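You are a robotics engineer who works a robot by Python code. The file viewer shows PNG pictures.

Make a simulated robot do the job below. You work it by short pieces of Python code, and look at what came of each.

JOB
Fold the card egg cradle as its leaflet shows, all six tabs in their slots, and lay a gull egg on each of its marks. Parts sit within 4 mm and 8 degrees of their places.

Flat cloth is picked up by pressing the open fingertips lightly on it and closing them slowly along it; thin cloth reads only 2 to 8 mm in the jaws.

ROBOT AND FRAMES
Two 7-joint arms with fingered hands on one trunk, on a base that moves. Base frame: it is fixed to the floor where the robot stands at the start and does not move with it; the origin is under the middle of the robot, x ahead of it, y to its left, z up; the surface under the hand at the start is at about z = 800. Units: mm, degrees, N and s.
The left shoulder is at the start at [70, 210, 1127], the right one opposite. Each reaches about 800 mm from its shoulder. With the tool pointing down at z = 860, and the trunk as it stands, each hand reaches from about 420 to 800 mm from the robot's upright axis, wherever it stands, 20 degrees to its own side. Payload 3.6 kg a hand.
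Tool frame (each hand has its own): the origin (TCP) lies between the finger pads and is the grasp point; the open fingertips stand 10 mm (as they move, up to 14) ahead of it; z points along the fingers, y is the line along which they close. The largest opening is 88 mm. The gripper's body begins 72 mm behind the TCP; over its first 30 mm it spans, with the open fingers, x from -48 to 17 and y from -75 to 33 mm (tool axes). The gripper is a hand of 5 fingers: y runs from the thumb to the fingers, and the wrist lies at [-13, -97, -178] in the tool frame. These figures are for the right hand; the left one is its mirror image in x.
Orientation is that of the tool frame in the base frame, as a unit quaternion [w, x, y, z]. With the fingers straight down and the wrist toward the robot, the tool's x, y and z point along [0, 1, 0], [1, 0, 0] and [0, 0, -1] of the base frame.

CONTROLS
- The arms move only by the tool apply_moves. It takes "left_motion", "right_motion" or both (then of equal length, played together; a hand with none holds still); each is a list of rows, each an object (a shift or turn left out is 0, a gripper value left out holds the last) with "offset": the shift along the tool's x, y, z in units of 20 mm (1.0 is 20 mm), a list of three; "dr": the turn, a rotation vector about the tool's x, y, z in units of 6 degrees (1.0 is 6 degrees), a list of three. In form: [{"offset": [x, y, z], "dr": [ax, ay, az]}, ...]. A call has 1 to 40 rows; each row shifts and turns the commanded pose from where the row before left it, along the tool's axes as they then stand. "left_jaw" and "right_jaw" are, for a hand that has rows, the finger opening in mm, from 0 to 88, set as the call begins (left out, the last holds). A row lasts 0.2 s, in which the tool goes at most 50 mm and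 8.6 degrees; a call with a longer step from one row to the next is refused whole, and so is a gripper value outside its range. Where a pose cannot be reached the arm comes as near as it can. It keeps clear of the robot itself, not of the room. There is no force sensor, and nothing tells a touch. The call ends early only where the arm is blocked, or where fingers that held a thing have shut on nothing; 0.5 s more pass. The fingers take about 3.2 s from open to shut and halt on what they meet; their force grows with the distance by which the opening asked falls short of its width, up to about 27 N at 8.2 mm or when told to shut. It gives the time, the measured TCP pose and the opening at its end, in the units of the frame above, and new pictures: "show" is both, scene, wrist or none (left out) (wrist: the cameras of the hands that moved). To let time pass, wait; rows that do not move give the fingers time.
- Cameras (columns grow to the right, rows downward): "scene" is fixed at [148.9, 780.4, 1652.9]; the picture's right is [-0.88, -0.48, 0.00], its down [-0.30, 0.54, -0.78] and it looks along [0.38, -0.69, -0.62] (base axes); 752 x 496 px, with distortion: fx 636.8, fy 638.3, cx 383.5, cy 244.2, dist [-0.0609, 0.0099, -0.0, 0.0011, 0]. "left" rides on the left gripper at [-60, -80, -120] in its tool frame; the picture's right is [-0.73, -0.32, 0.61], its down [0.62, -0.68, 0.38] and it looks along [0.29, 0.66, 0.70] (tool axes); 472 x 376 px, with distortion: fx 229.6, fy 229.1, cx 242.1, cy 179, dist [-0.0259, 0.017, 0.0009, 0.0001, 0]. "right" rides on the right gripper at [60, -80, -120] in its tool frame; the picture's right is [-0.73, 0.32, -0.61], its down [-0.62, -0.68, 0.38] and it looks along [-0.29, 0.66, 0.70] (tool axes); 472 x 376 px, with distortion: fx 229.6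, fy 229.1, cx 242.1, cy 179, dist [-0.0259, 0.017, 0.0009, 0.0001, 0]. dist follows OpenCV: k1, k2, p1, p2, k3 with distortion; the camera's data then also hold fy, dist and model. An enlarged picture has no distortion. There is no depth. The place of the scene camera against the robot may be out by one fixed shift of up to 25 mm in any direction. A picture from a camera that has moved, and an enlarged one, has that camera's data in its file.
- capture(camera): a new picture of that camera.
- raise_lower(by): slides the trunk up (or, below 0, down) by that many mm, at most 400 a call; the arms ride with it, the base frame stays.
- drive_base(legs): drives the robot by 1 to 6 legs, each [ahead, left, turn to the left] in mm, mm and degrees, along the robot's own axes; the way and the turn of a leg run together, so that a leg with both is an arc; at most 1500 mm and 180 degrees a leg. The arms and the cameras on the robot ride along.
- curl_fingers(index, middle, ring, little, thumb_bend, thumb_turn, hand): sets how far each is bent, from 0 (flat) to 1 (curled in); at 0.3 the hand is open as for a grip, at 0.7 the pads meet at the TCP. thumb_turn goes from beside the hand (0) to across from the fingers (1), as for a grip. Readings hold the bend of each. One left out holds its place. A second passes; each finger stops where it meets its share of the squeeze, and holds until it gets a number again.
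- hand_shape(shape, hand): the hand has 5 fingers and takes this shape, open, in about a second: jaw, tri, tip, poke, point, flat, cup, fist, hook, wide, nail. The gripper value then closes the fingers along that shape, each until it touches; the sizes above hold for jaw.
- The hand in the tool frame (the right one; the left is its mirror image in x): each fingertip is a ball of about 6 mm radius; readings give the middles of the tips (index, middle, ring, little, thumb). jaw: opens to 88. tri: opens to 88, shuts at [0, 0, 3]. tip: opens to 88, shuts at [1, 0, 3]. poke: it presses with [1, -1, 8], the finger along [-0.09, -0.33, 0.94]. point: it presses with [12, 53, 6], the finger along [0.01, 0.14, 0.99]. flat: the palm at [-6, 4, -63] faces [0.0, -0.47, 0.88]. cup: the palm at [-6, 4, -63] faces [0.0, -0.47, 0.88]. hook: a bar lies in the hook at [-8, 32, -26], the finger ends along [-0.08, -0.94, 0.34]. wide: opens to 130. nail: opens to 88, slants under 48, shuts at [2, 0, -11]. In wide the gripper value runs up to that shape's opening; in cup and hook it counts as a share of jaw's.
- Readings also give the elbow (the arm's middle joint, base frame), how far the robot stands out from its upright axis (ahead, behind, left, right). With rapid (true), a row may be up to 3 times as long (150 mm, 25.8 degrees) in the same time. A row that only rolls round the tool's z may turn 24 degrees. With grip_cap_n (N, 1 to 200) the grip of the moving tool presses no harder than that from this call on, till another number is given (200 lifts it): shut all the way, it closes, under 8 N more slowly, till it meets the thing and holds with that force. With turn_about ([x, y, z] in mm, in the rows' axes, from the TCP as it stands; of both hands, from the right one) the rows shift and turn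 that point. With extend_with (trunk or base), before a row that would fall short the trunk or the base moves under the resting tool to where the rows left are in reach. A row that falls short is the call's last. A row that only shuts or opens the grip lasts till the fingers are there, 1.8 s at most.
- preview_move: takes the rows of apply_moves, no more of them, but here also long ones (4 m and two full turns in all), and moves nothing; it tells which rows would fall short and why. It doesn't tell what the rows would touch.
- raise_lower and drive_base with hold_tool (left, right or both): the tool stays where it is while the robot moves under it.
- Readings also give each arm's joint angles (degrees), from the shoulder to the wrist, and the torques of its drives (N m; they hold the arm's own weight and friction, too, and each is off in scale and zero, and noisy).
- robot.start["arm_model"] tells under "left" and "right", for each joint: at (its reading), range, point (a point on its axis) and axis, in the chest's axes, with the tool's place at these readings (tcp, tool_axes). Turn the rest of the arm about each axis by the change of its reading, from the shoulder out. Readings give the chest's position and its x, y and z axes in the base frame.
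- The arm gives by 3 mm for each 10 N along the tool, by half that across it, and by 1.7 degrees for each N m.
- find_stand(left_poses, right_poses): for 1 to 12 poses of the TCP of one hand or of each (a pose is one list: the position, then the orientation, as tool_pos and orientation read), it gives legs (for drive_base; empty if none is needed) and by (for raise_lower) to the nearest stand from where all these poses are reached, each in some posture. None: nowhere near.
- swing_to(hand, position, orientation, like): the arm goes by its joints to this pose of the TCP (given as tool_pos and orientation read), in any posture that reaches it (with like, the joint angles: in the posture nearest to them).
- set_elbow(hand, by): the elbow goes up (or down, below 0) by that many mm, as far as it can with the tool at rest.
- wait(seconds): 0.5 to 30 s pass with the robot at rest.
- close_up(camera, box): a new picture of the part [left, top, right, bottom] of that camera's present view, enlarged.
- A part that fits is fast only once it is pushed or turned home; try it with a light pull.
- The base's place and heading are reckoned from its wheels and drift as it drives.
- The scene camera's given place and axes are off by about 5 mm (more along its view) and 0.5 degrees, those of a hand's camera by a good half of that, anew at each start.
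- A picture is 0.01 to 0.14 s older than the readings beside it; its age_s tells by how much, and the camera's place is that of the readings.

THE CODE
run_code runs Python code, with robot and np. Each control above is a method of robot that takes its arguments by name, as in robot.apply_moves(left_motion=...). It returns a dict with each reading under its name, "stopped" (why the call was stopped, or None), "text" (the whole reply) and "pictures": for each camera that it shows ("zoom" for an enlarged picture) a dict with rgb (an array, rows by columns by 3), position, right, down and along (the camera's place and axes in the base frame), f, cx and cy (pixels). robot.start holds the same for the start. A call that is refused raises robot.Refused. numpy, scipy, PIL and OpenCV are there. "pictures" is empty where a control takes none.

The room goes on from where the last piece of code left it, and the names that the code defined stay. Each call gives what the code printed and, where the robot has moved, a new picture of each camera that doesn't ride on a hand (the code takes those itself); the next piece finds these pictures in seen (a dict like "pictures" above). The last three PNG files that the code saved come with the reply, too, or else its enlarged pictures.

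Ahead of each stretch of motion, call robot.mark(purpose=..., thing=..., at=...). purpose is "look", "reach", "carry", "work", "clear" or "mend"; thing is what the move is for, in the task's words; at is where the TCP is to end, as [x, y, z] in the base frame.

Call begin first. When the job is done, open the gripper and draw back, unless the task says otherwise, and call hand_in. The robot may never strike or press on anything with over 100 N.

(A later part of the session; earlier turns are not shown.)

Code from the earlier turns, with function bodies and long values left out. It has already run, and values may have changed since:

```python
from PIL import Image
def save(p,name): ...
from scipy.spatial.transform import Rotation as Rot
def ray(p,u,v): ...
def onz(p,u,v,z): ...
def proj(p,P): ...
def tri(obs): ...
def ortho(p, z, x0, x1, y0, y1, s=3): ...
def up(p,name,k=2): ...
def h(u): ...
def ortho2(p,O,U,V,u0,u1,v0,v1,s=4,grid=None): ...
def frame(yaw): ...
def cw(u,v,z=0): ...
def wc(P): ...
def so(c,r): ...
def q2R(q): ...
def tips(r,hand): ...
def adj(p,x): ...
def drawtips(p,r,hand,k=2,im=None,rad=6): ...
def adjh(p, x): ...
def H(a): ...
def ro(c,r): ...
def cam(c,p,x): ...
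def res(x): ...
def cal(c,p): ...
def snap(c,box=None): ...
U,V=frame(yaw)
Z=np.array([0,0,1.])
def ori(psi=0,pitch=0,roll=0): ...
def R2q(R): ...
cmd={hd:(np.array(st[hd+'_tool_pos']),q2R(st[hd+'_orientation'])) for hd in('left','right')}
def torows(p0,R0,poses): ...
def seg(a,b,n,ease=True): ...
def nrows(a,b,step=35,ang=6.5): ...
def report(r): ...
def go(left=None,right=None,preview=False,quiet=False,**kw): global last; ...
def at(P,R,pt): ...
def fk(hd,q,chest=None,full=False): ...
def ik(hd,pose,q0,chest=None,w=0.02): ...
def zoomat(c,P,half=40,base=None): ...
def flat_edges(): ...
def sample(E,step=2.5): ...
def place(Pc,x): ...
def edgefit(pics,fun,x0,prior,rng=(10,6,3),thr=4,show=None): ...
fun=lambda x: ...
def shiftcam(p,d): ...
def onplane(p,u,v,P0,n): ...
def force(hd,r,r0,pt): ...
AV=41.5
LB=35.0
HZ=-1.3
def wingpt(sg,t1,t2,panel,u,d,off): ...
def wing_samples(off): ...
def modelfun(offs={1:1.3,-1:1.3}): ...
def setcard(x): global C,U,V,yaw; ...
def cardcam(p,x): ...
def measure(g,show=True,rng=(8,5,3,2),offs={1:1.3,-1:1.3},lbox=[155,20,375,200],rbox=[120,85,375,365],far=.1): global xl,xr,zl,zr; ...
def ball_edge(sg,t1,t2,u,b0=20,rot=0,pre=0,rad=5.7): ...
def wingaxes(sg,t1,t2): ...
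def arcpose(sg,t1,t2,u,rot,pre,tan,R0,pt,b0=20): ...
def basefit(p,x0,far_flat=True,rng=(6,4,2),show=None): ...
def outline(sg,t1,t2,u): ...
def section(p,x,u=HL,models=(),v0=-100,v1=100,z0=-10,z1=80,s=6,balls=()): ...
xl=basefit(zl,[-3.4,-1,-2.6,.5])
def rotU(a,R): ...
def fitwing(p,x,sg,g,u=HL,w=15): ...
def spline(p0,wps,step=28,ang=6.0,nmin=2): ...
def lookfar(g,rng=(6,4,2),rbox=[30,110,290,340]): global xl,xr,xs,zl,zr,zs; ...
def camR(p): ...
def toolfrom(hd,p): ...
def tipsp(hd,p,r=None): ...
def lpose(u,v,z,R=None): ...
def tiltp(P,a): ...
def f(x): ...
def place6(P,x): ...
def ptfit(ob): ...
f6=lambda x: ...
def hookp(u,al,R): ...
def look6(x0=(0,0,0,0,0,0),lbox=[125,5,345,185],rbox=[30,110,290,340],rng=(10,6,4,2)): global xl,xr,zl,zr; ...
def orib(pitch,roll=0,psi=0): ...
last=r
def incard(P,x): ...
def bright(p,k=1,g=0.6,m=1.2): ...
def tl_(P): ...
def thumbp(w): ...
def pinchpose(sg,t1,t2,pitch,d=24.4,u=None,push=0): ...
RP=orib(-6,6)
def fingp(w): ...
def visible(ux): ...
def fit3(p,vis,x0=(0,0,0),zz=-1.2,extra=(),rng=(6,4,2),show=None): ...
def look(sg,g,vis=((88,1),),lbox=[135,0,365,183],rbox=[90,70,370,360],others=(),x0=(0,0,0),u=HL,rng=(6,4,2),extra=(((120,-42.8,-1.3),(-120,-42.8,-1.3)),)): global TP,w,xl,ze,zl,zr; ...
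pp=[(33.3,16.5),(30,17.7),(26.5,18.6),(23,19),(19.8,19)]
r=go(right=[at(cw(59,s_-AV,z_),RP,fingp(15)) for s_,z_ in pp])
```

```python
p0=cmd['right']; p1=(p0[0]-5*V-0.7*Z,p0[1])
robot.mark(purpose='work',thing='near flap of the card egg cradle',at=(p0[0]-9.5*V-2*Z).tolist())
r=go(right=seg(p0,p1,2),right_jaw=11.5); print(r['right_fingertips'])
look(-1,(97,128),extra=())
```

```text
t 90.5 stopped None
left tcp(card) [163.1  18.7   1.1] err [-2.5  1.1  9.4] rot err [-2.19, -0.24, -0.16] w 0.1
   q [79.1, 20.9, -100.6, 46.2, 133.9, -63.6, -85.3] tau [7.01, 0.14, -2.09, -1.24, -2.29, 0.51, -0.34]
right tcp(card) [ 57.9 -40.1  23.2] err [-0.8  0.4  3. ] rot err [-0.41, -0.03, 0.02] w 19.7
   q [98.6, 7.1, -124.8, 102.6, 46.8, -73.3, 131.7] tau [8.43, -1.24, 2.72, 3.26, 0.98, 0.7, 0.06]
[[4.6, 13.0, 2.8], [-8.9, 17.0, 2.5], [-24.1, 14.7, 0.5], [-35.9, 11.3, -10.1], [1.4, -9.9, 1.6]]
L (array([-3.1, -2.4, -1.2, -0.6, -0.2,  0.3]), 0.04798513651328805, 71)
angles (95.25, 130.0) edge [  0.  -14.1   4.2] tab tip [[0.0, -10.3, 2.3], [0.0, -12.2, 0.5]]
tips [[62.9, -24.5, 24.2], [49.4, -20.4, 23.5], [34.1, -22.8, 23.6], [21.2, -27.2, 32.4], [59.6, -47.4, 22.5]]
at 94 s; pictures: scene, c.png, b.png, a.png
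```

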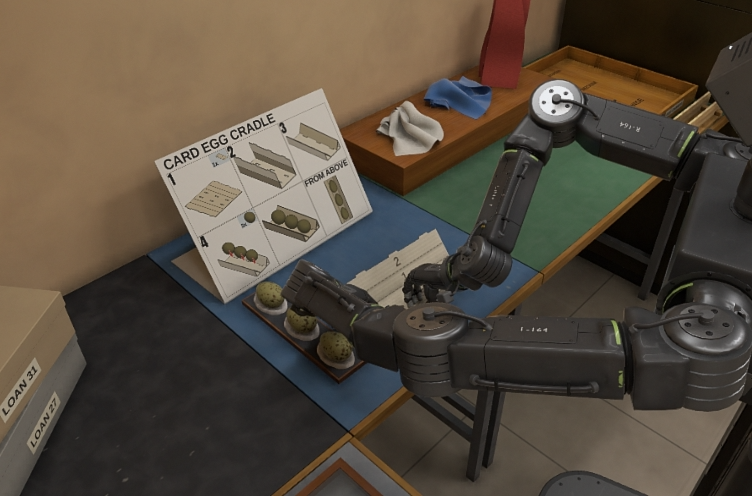

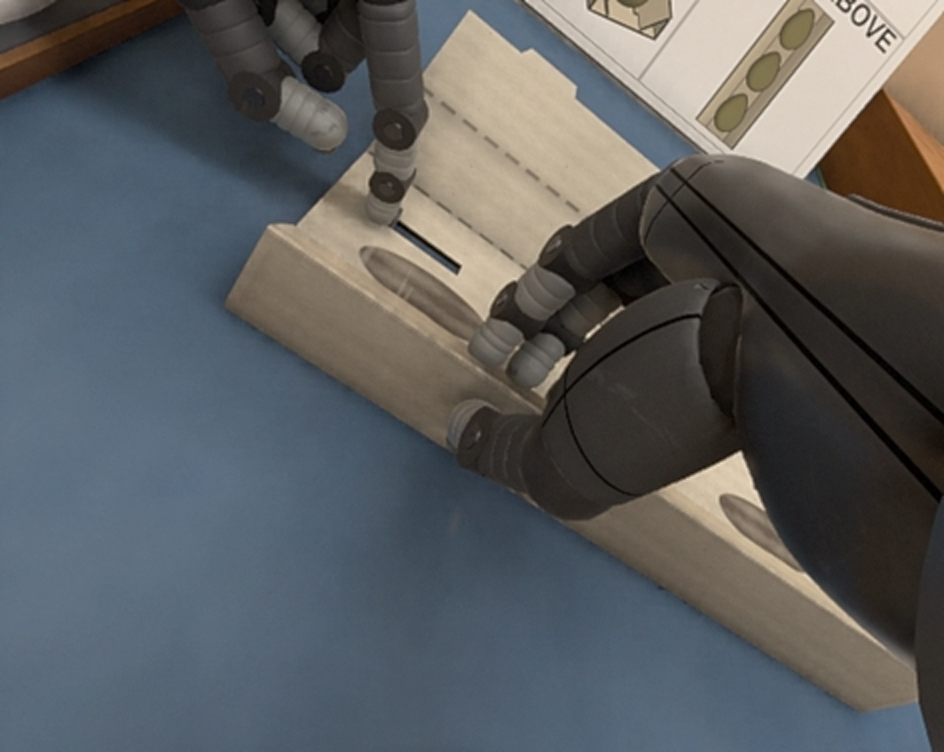

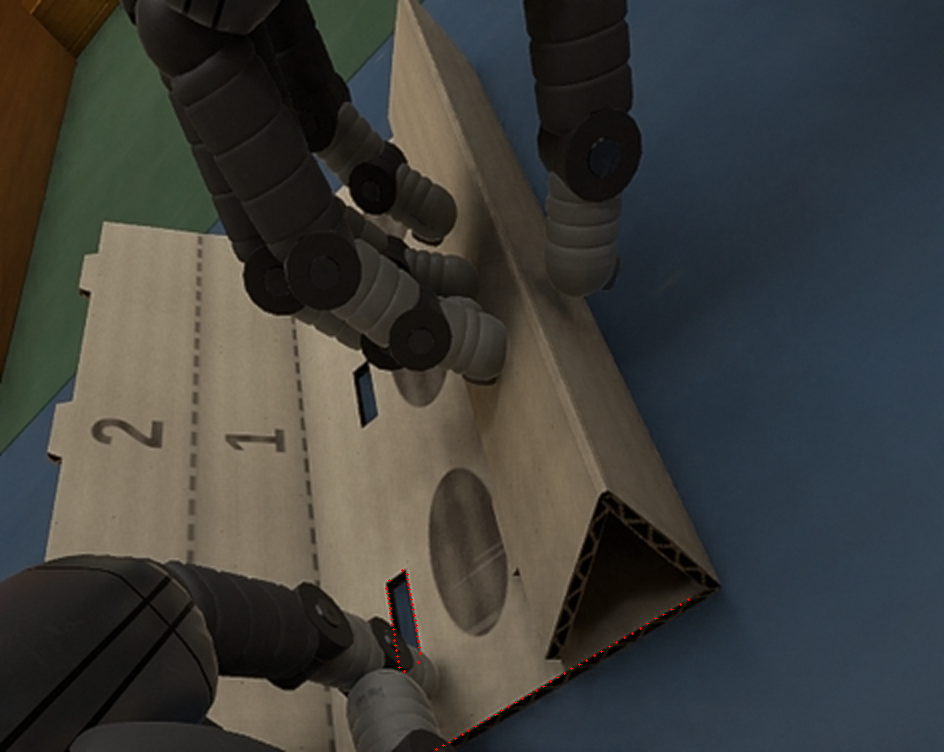

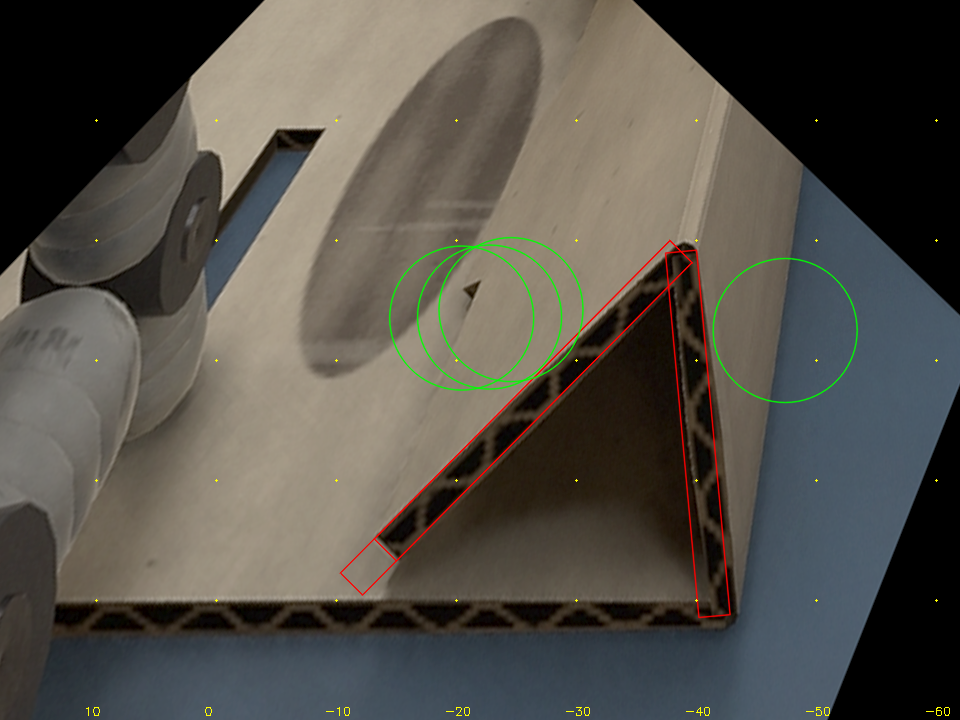

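```python
p0=cmd['right']; p1=(p0[0]-4.7*V-1.0*Z,p0[1])
r=go(right=seg(p0,p1,2),right_jaw=8); print(r['right_fingertips'])
look(-1,(87,143),extra=())
```

```text
t 96.5 stopped None
left tcp(card) [163.3  18.9   0.8] err [-2.4  1.3  9.1] rot err [-2.19, -0.24, -0.27] w 0.1
   q [79.1, 20.9, -100.6, 46.2, 133.9, -63.6, -85.2] tau [7.3, 0.07, -2.0, -1.06, -2.21, 0.38, -0.31]
right tcp(card) [ 58.3 -44.2  22.5] err [-0.4  1.   3.3] rot err [-0.31, 0.04, 0.03] w 19.6
   q [98.4, 7.0, -124.7, 103.2, 46.6, -74.0, 132.3] tau [8.57, -0.61, 2.71, 2.6, 0.77, 0.48, 0.02]
[[5.0, 12.4, 2.5], [-9.4, 16.1, 3.0], [-23.1, 13.6, -0.1], [-35.9, 11.3, -10.1], [1.4, -9.9, 1.6]]
L (array([-3. , -2.3, -1.2, -0.5, -0.2,  0.3]), 0.20899375362194877, 68)
angles (82.75, 142.25) edge [  0.  -20.6   4.2] tab tip [[0.0, -16.9, 2.3], [0.0, -18.7, 0.5]]
tips [[62.7, -30.7, 23.6], [48.5, -26.8, 22.0], [34.5, -29.5, 23.3], [20.7, -32.7, 31.6], [59.1, -52.9, 21.7]]
at 100 s; pictures: scene, c.png, b.png, a.png
```

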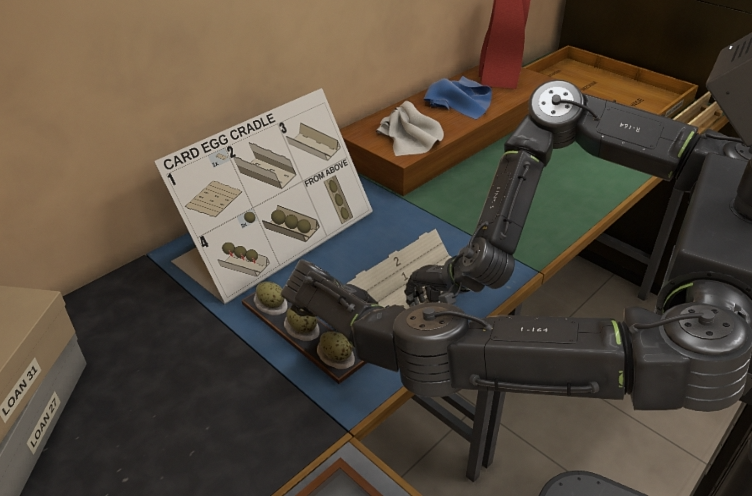

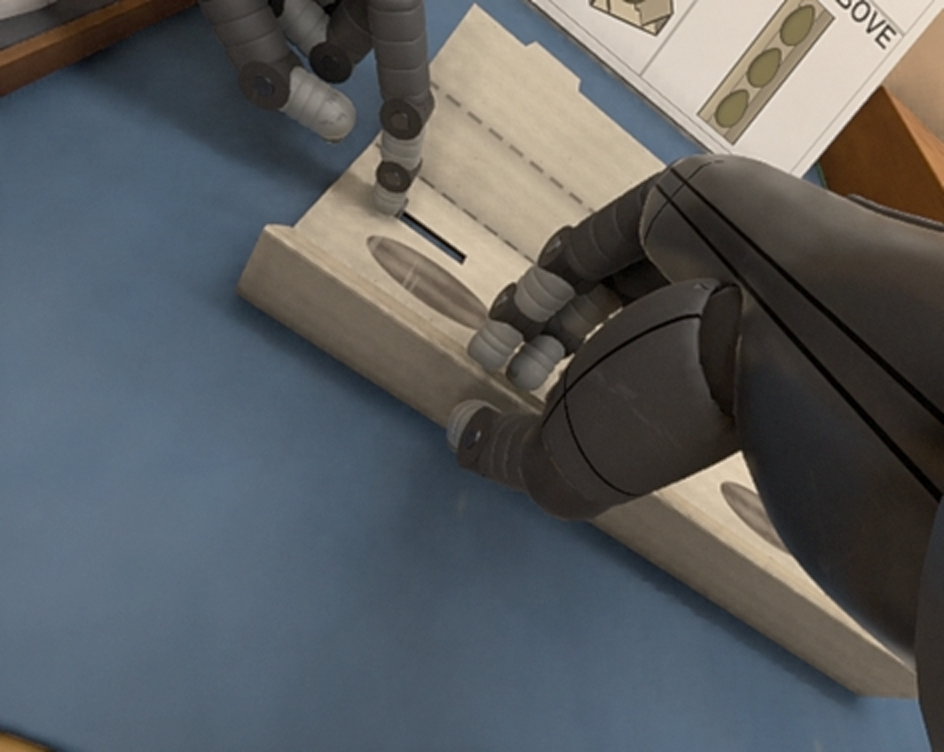

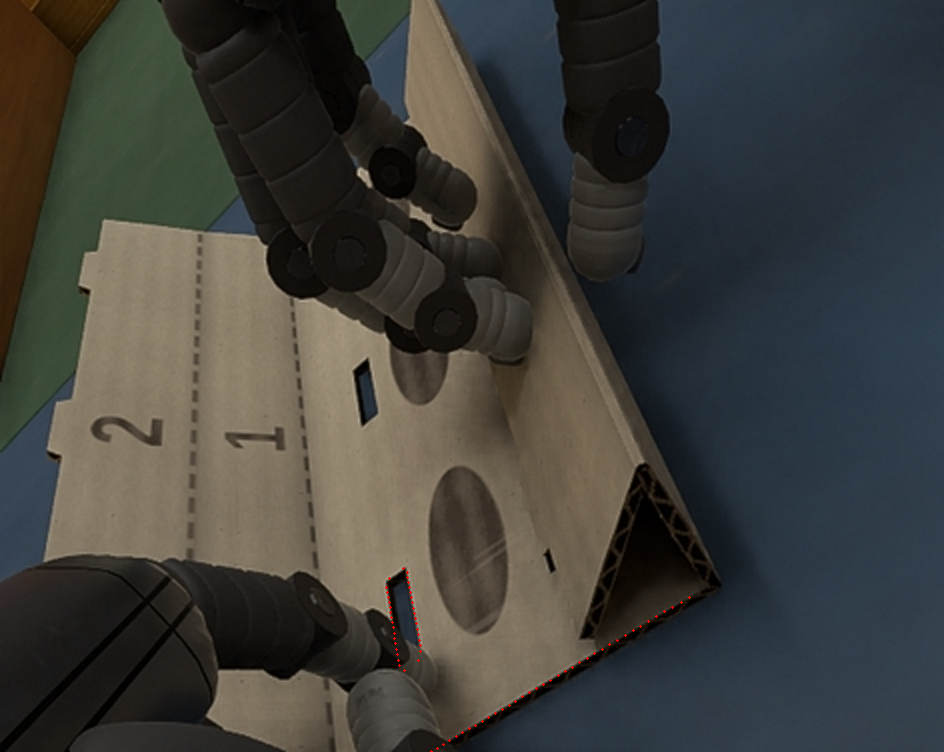

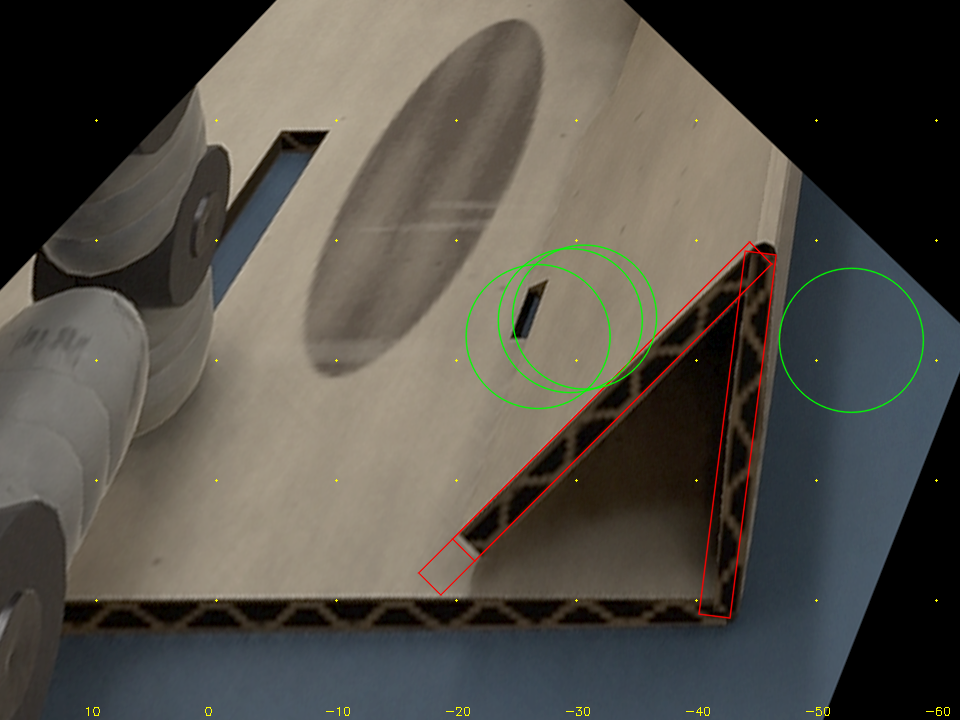

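```python
def about(pose,P,axis,deg):
    Rr=Rot.from_rotvec(axis*np.radians(deg)); return (P+Rr.apply(pose[0]-P),Rr*pose[1])
p0=cmd['right']; A0=cw(59,-AV,HZ-3)
p1=about(p0,A0,U,9)
print(wc(p0[0]),wc(p1[0]),wc(p1[0]+p1[1].apply([5,12.4,2.5]))-wc(p0[0]+p0[1].apply([5,12.4,2.5])))
if (p1[0]-p0[0])@V<0: p1=about(p0,A0,U,-9)
p1=(p1[0]-0.4*Z,p1[1])
print(wc(p1[0]),wc(p1[0]+p1[1].apply([5,12.4,2.5]))-wc(p0[0]+p0[1].apply([5,12.4,2.5])))
robot.mark(purpose='work',thing='near flap tabs into their slots',at=p1[0].tolist())
r=go(right=seg(p0,p1,3)); print(r['right_fingertips'])
look(-1,(91,143),extra=())
```

```text
[ 58.7 -45.2  19.2] [ 58.7 -41.5  19.4] [-0.   3.5 -1.7]
[ 58.7 -41.5  19. ] [-0.   3.5 -2.1]
t 101.5 stopped None
left tcp(card) [162.6  18.8   0.9] err [-3.   1.2  9.2] rot err [-2.19, -0.24, -0.16] w 80.7
   q [79.1, 20.9, -100.6, 46.2, 133.9, -63.6, -85.2] tau [7.58, 0.73, -1.92, -1.25, -2.3, 0.47, -0.36]
right tcp(card) [ 57.5 -42.   21.7] err [-1.2 -0.6  2.7] rot err [-0.2, 0.06, 0.04] w 18.8
   q [97.9, 10.1, -121.6, 99.6, 55.6, -67.7, 123.3] tau [11.72, -0.36, 4.02, 1.27, 0.27, 0.31, 0.03]
[[4.6, 10.9, 2.4], [-9.1, 14.4, 3.2], [-23.1, 13.6, -0.1], [-35.9, 11.3, -10.1], [0.5, -10.9, 1.5]]
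L (array([-3.2, -2.7, -1.2, -0.4, -0.2,  0.3]), 0.18459898767587604, 69)
angles (84.0, 145.75) edge [  0.  -22.1   2.3] tab tip [[0.0, -18.5, 0.1], [0.0, -20.5, -1.6]]
tips [[62.8, -29.5, 20.6], [49.3, -26.1, 18.2], [35.0, -26.8, 20.0], [21.2, -28.7, 28.7], [58.6, -51.3, 22.1]]
at 101 s; pictures: scene, c.png, b.png, a.png
```

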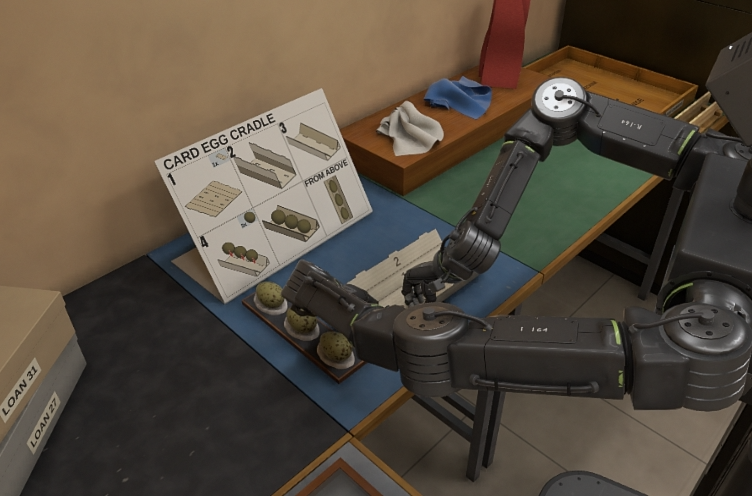

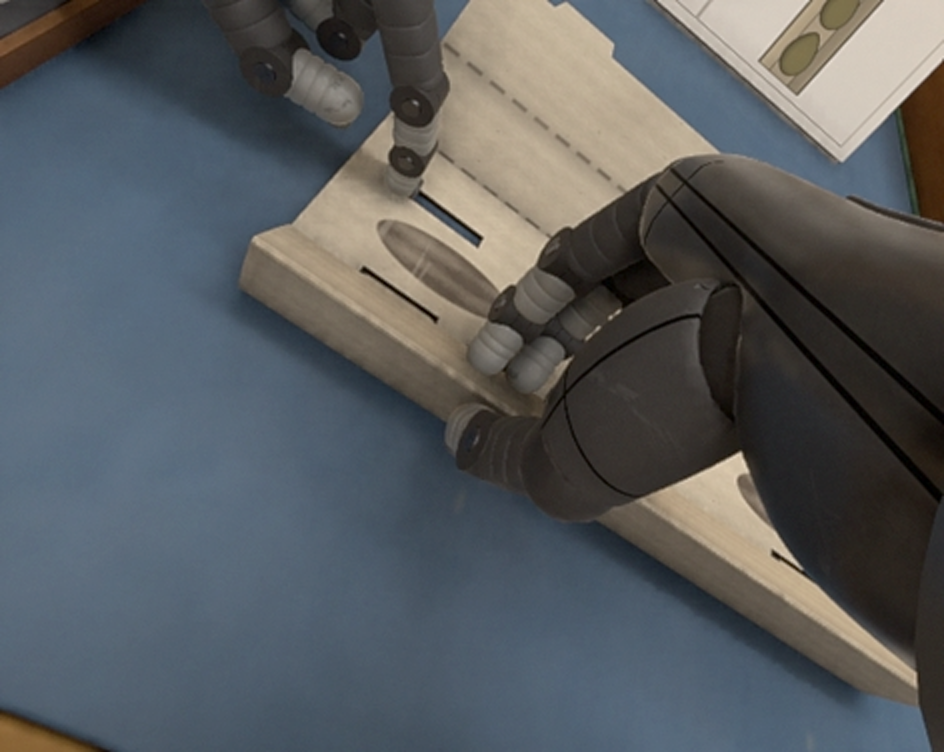

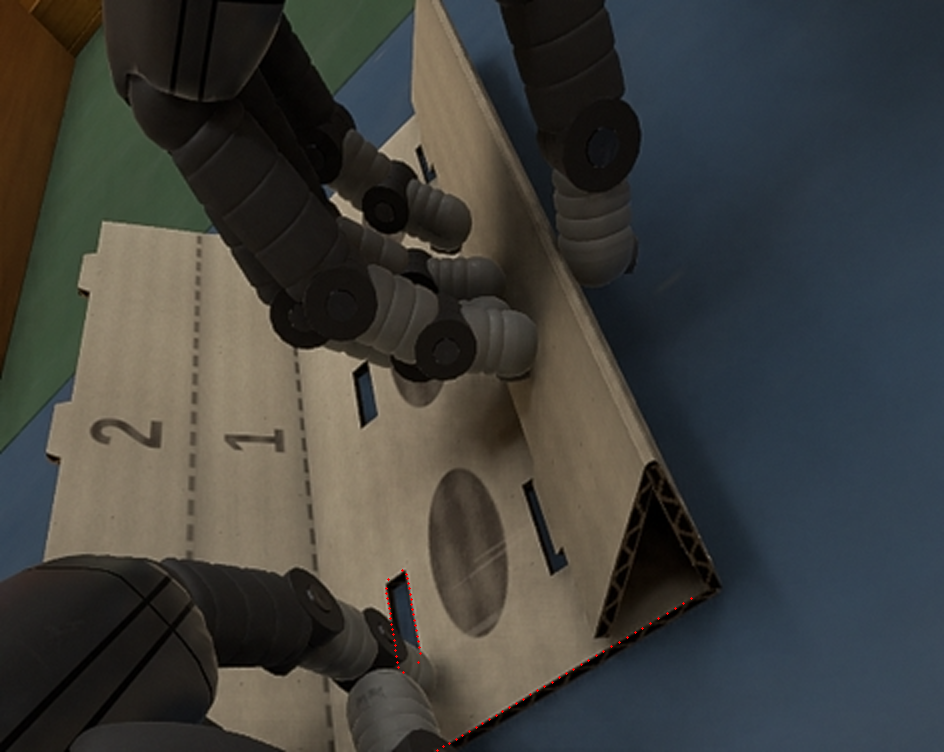

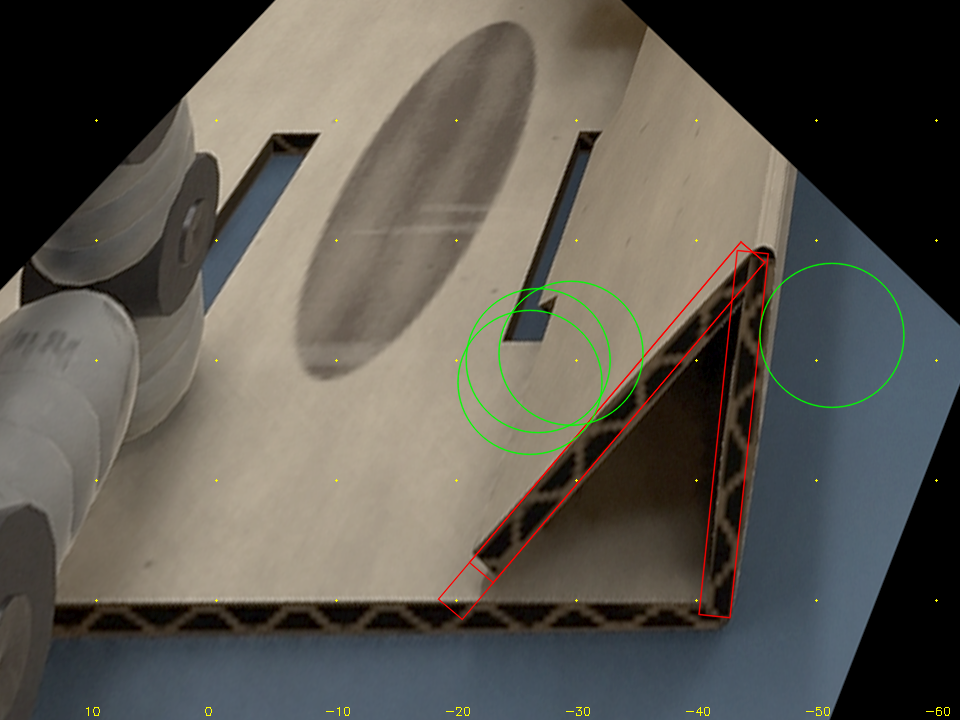

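```python
p0=cmd['right']; p1=(p0[0]+4.0*V-0.7*Z,p0[1])
robot.mark(purpose='work',thing='near flap tabs into their slots',at=p1[0].tolist())
r=go(right=seg(p0,p1,2)); print(r['right_fingertips'])
look(-1,(90,143),extra=())
```

```text
t 102.3 stopped None
left tcp(card) [162.9  18.9   0.9] err [-2.8  1.3  9.2] rot err [-2.07, -0.14, -0.27] w 80.7
   q [79.1, 20.9, -100.6, 46.2, 133.9, -63.5, -85.2] tau [7.16, 0.24, -1.98, -1.09, -2.2, 0.29, -0.35]
right tcp(card) [ 57.7 -38.4  20.2] err [-1.  -1.   1.9] rot err [-0.05, 0.03, 0.12] w 16.9
   q [97.7, 10.1, -121.6, 98.8, 55.7, -67.3, 122.7] tau [11.55, 0.29, 3.8, 0.4, -0.05, 0.16, 0.01]
[[4.6, 10.9, 2.4], [-9.1, 14.4, 3.2], [-22.9, 13.3, 0.2], [-36.6, 11.2, -9.7], [-0.1, -12.2, 1.6]]
L (array([-3.2, -2.5, -1.2, -0.3, -0.2,  0.3]), 0.19012410880186517, 69)
angles (88.5, 142.5) edge [  0.  -20.3   2. ] tab tip [[0.0, -16.7, -0.3], [0.0, -18.8, -1.9]]
tips [[64.3, -26.7, 18.8], [50.8, -23.3, 16.4], [36.7, -24.3, 17.9], [22.1, -26.0, 26.4], [59.6, -49.7, 20.3]]
at 102 s; pictures: scene, c.png, b.png, a.png
```

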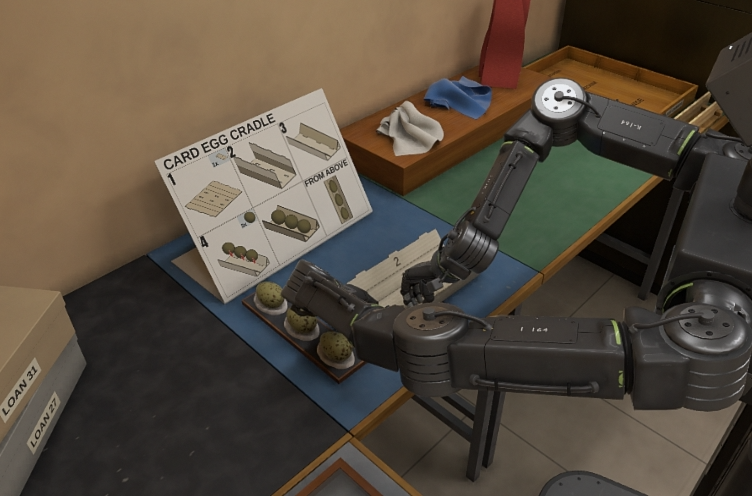

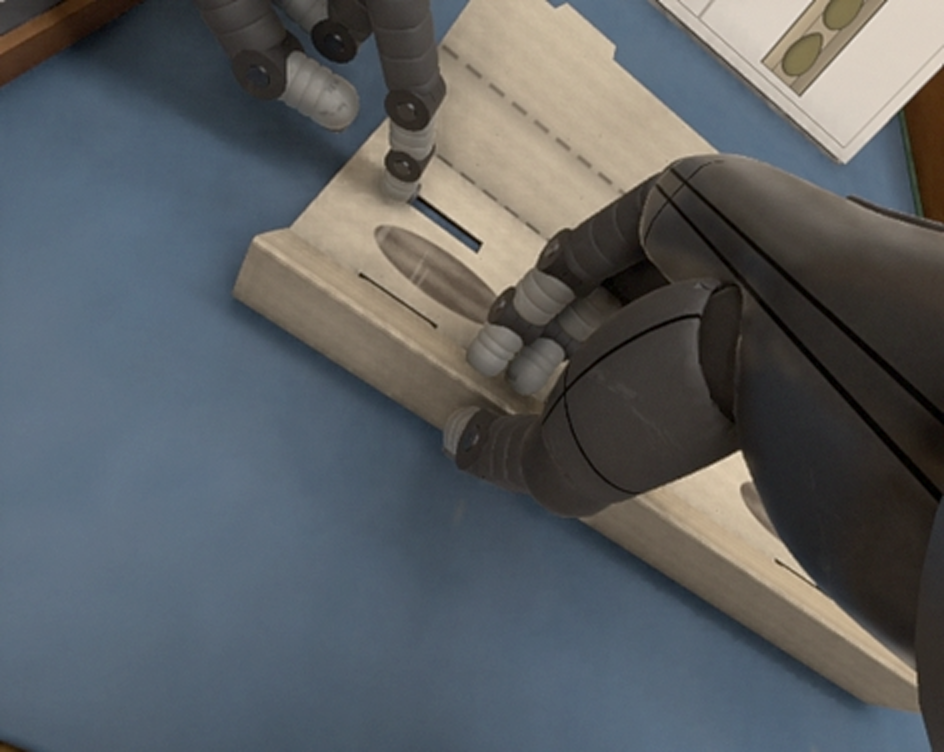

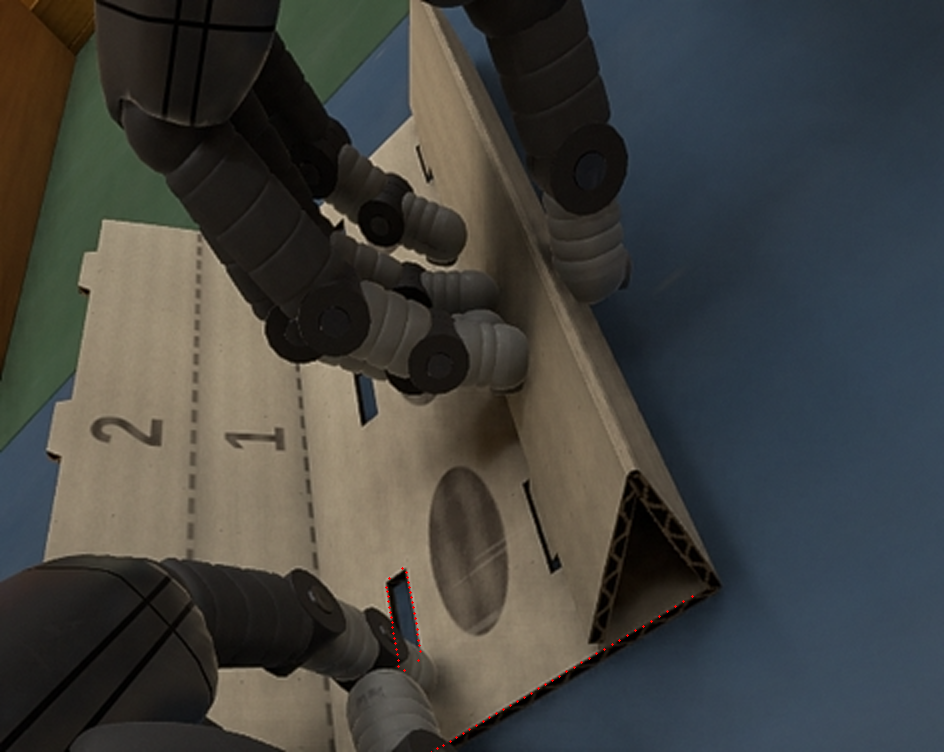

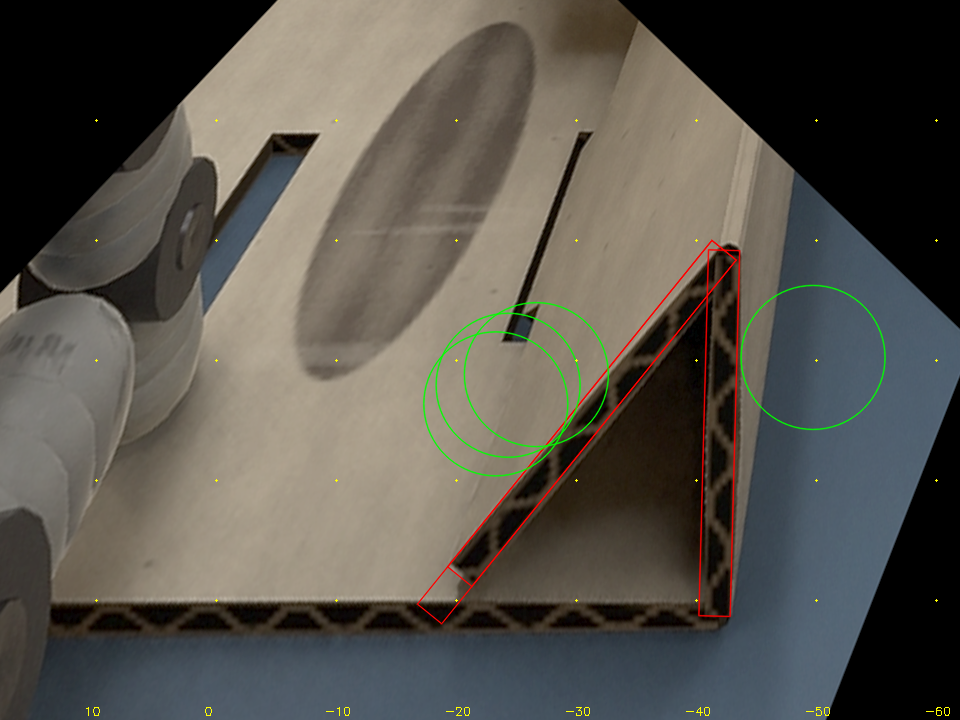

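```python
z1=zoomat('left',place6([100,-19,0],xl[0])[0],22); Image.fromarray(bright(z1,2,.7,1.5)).save('a.png')
z2=zoomat('left',place6([-78,-19,0],xl[0])[0],22); Image.fromarray(bright(z2,2,.7,1.5)).save('b.png')
z3=zoomat('right',cw(88,-19,0),36); Image.fromarray(bright(z3,2,.8,1.1)).save('c.png')
print(wc(z1['position']),wc(z3['position']))
```

```text
[227.7 -60.9 117.9] [ 106.5 -111.1  150.6]
at 102 s; pictures: a.png, b.png, c.png
```

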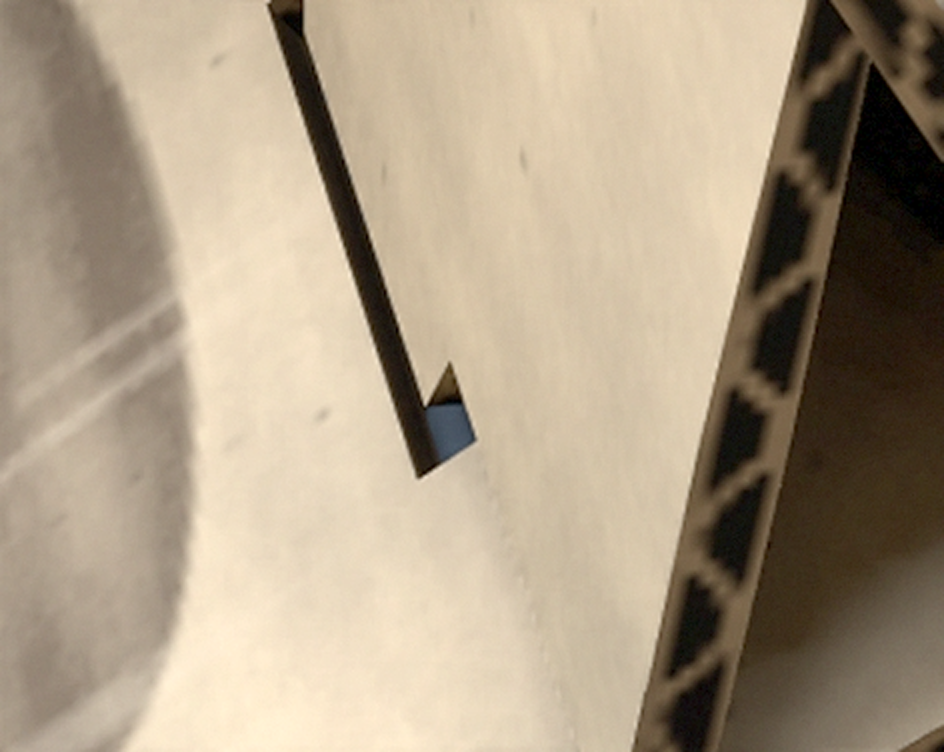

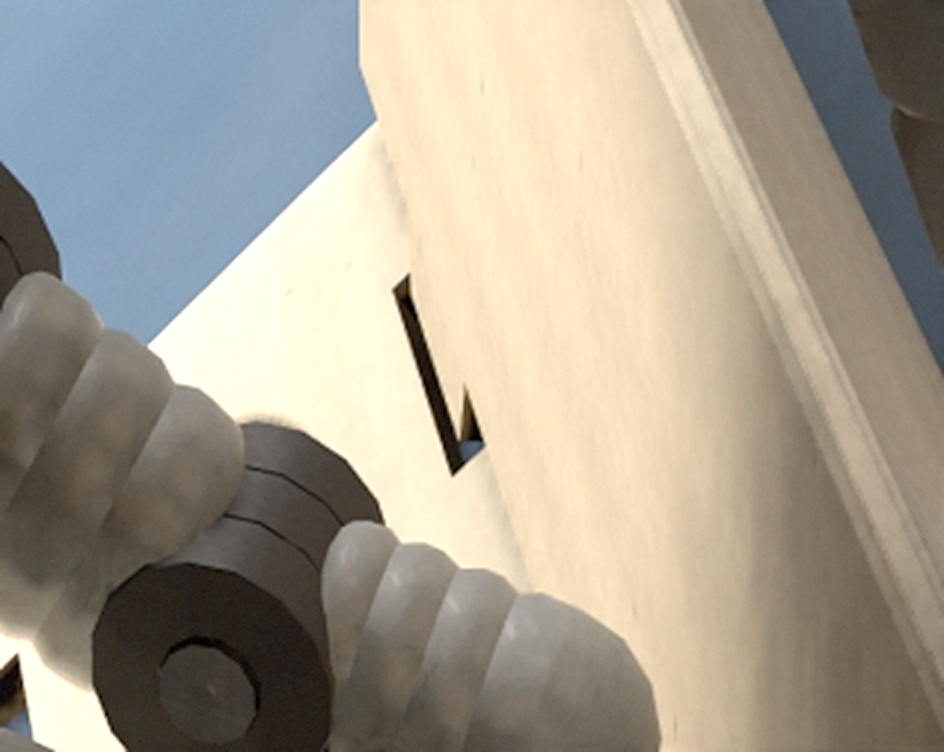

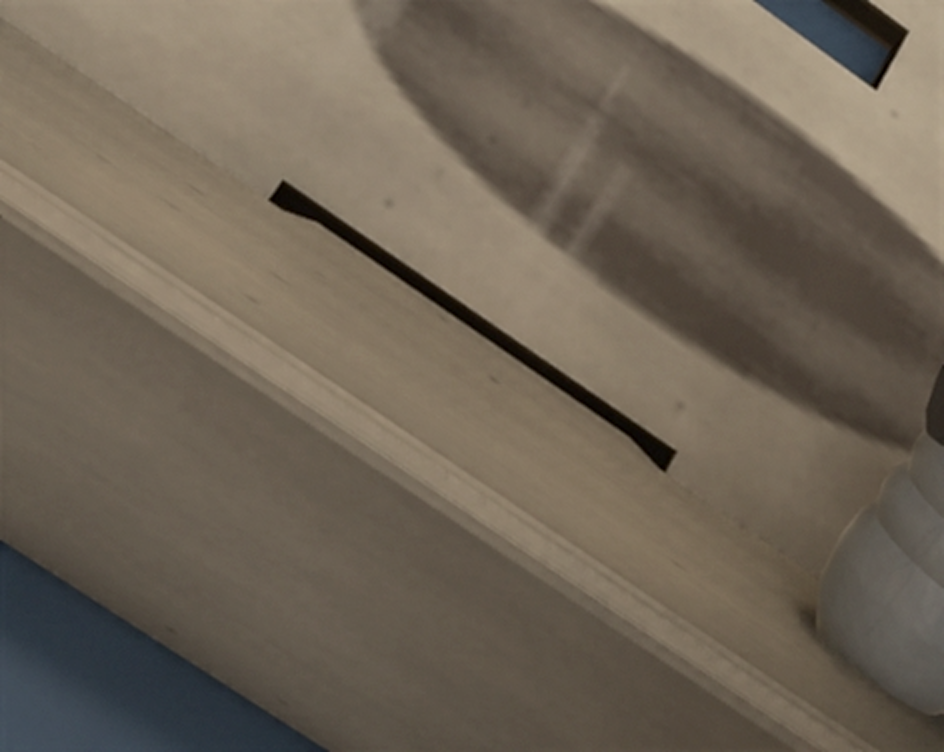

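```python
p0=cmd['right']; p1=(p0[0]+2.0*V-1.2*Z,p0[1])
robot.mark(purpose='work',thing='near flap tabs into their slots',at=p1[0].tolist())
r=go(right=seg(p0,p1,1)); print(r['right_fingertips'])
look(-1,(90,143),extra=())
z1=zoomat('left',place6([100,-19,0],xl[0])[0],22); Image.fromarray(bright(z1,2,.7,1.5)).save('b.png')
z3=zoomat('right',cw(88,-19,0),36); Image.fromarray(bright(z3,2,.8,1.1)).save('c.png')
```

```text
t 103.2 stopped None
left tcp(card) [163.1  18.6   1. ] err [-2.6  1.   9.3] rot err [-2.07, -0.02, -0.27] w 0.2
   q [79.1, 20.8, -100.6, 46.1, 133.9, -63.5, -85.2] tau [7.09, 0.22, -1.9, -0.71, -2.1, 0.12, -0.39]
right tcp(card) [ 58.1 -36.3  20.6] err [-0.5 -0.8  3.5] rot err [-0.05, 0.03, 0.12] w 15.7
   q [97.4, 10.1, -121.6, 98.3, 55.6, -66.9, 122.2] tau [11.97, 0.04, 3.37, -0.72, -0.32, -0.03, 0.13]
[[4.7, 10.2, 1.6], [-8.4, 14.3, 3.1], [-22.9, 11.4, -0.5], [-35.7, 10.4, -10.3], [-0.1, -12.2, 1.6]]
L (array([-2.3, -1.7, -1.2, -0.4, -0.2,  0.3]), 0.07495145360397212, 69)
angles (87.25, 143.25) edge [  0.  -20.7   2.2] tab tip [[0.0, -17.2, -0.1], [0.0, -19.2, -1.8]]
tips [[62.6, -26.2, 18.3], [49.7, -22.2, 15.2], [34.9, -25.0, 17.3], [21.1, -25.5, 25.7], [57.8, -48.5, 18.9]]
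at 103 s; pictures: scene, a.png, b.png, c.png
```

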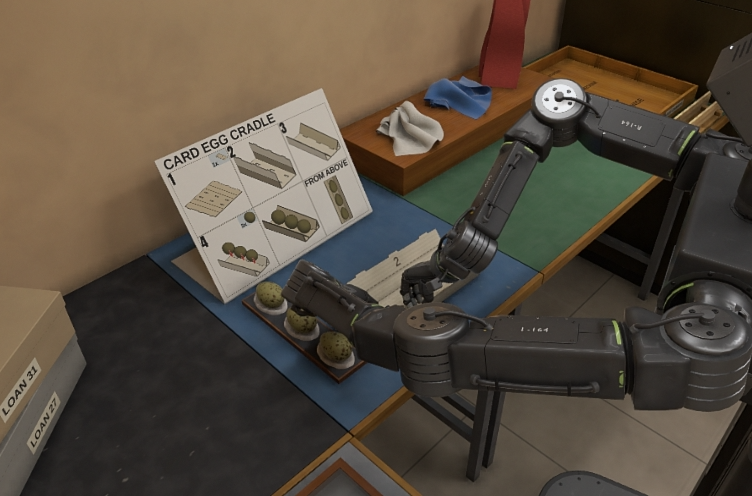

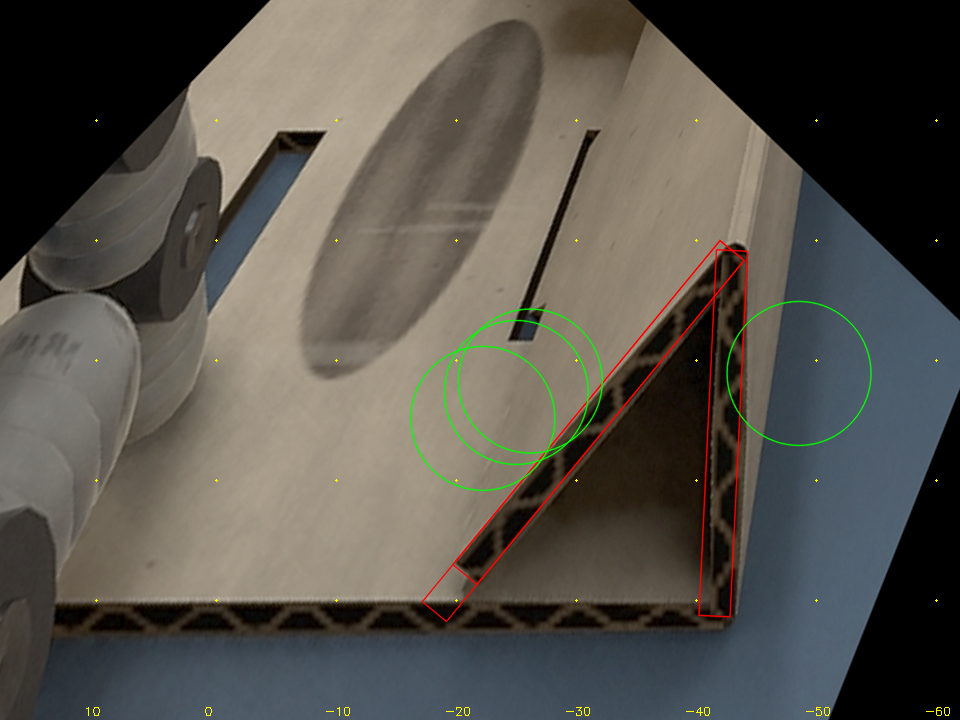

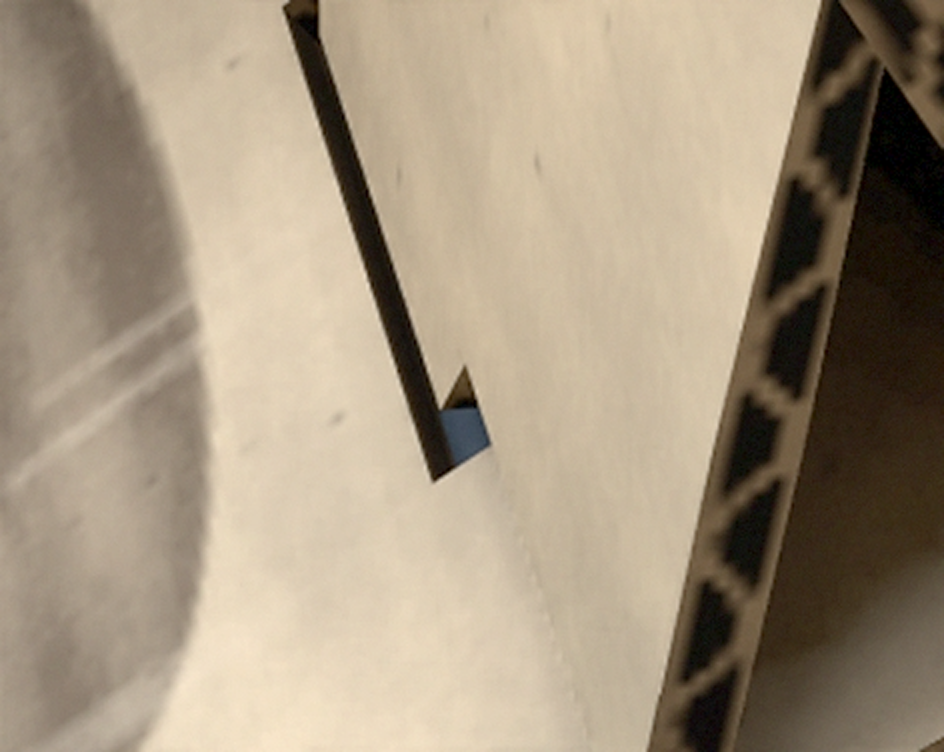

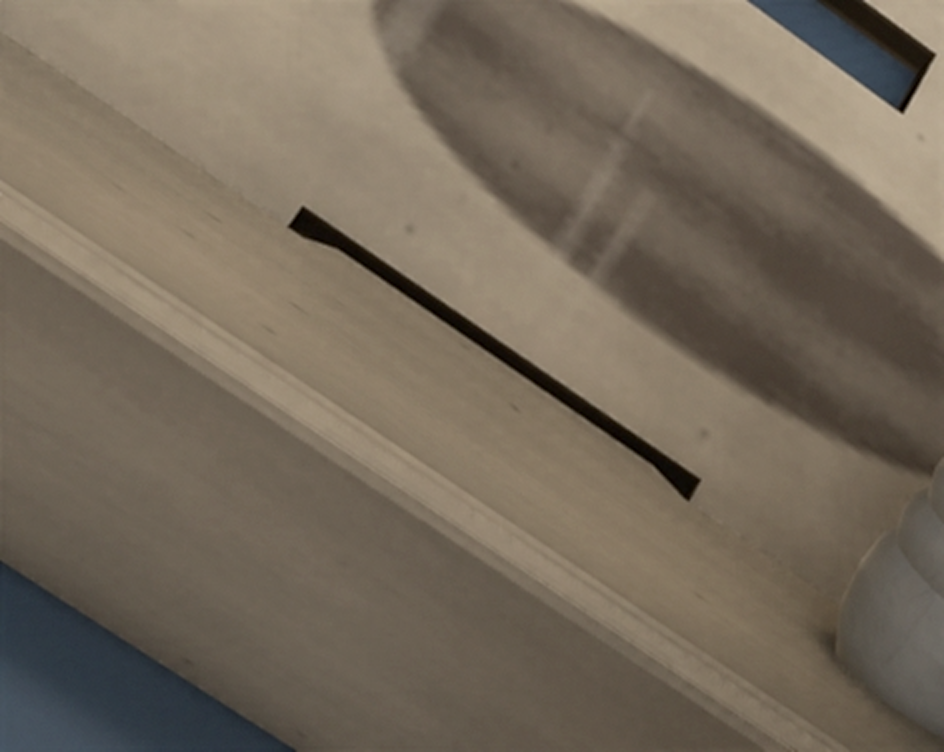

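```python
print(last['right_bend'])
robot.mark(purpose='clear',thing='near flap of the card egg cradle',at=cmd['right'][0].tolist())
last=r=robot.curl_fingers(index=0.60,middle=0.58,ring=0.59,little=0.60,hand='right'); print(r['right_fingertips'],r['right_bend'])
look(-1,(90,143),extra=())
z1=zoomat('left',place6([100,-19,0],xl[0])[0],22); Image.fromarray(bright(z1,2,.7,1.5)).save('c.png')
```

```text
[0.68, 0.63, 0.65, 0.68, 0.63, 1.0]
[[5.3, 17.3, 1.7], [-8.7, 21.4, 3.4], [-22.2, 19.7, 0.3], [-34.7, 18.7, -10.2], [0.2, -14.1, 1.3]] [0.6, 0.57, 0.59, 0.6, 0.62, 1.0]
L (array([-2.2, -2.5, -1.2, -0.3, -0.2,  0.3]), 0.2057345932680001, 69)
angles (88.25, 142.75) edge [  0.  -20.4   2. ] tab tip [[0.0, -16.9, -0.3], [0.0, -18.9, -1.9]]
tips [[63.0, -18.8, 16.6], [49.3, -14.9, 13.2], [35.5, -16.5, 15.0], [22.0, -17.0, 24.1], [57.9, -50.2, 18.2]]
at 105 s; pictures: scene, b.png, a.png, c.png
```

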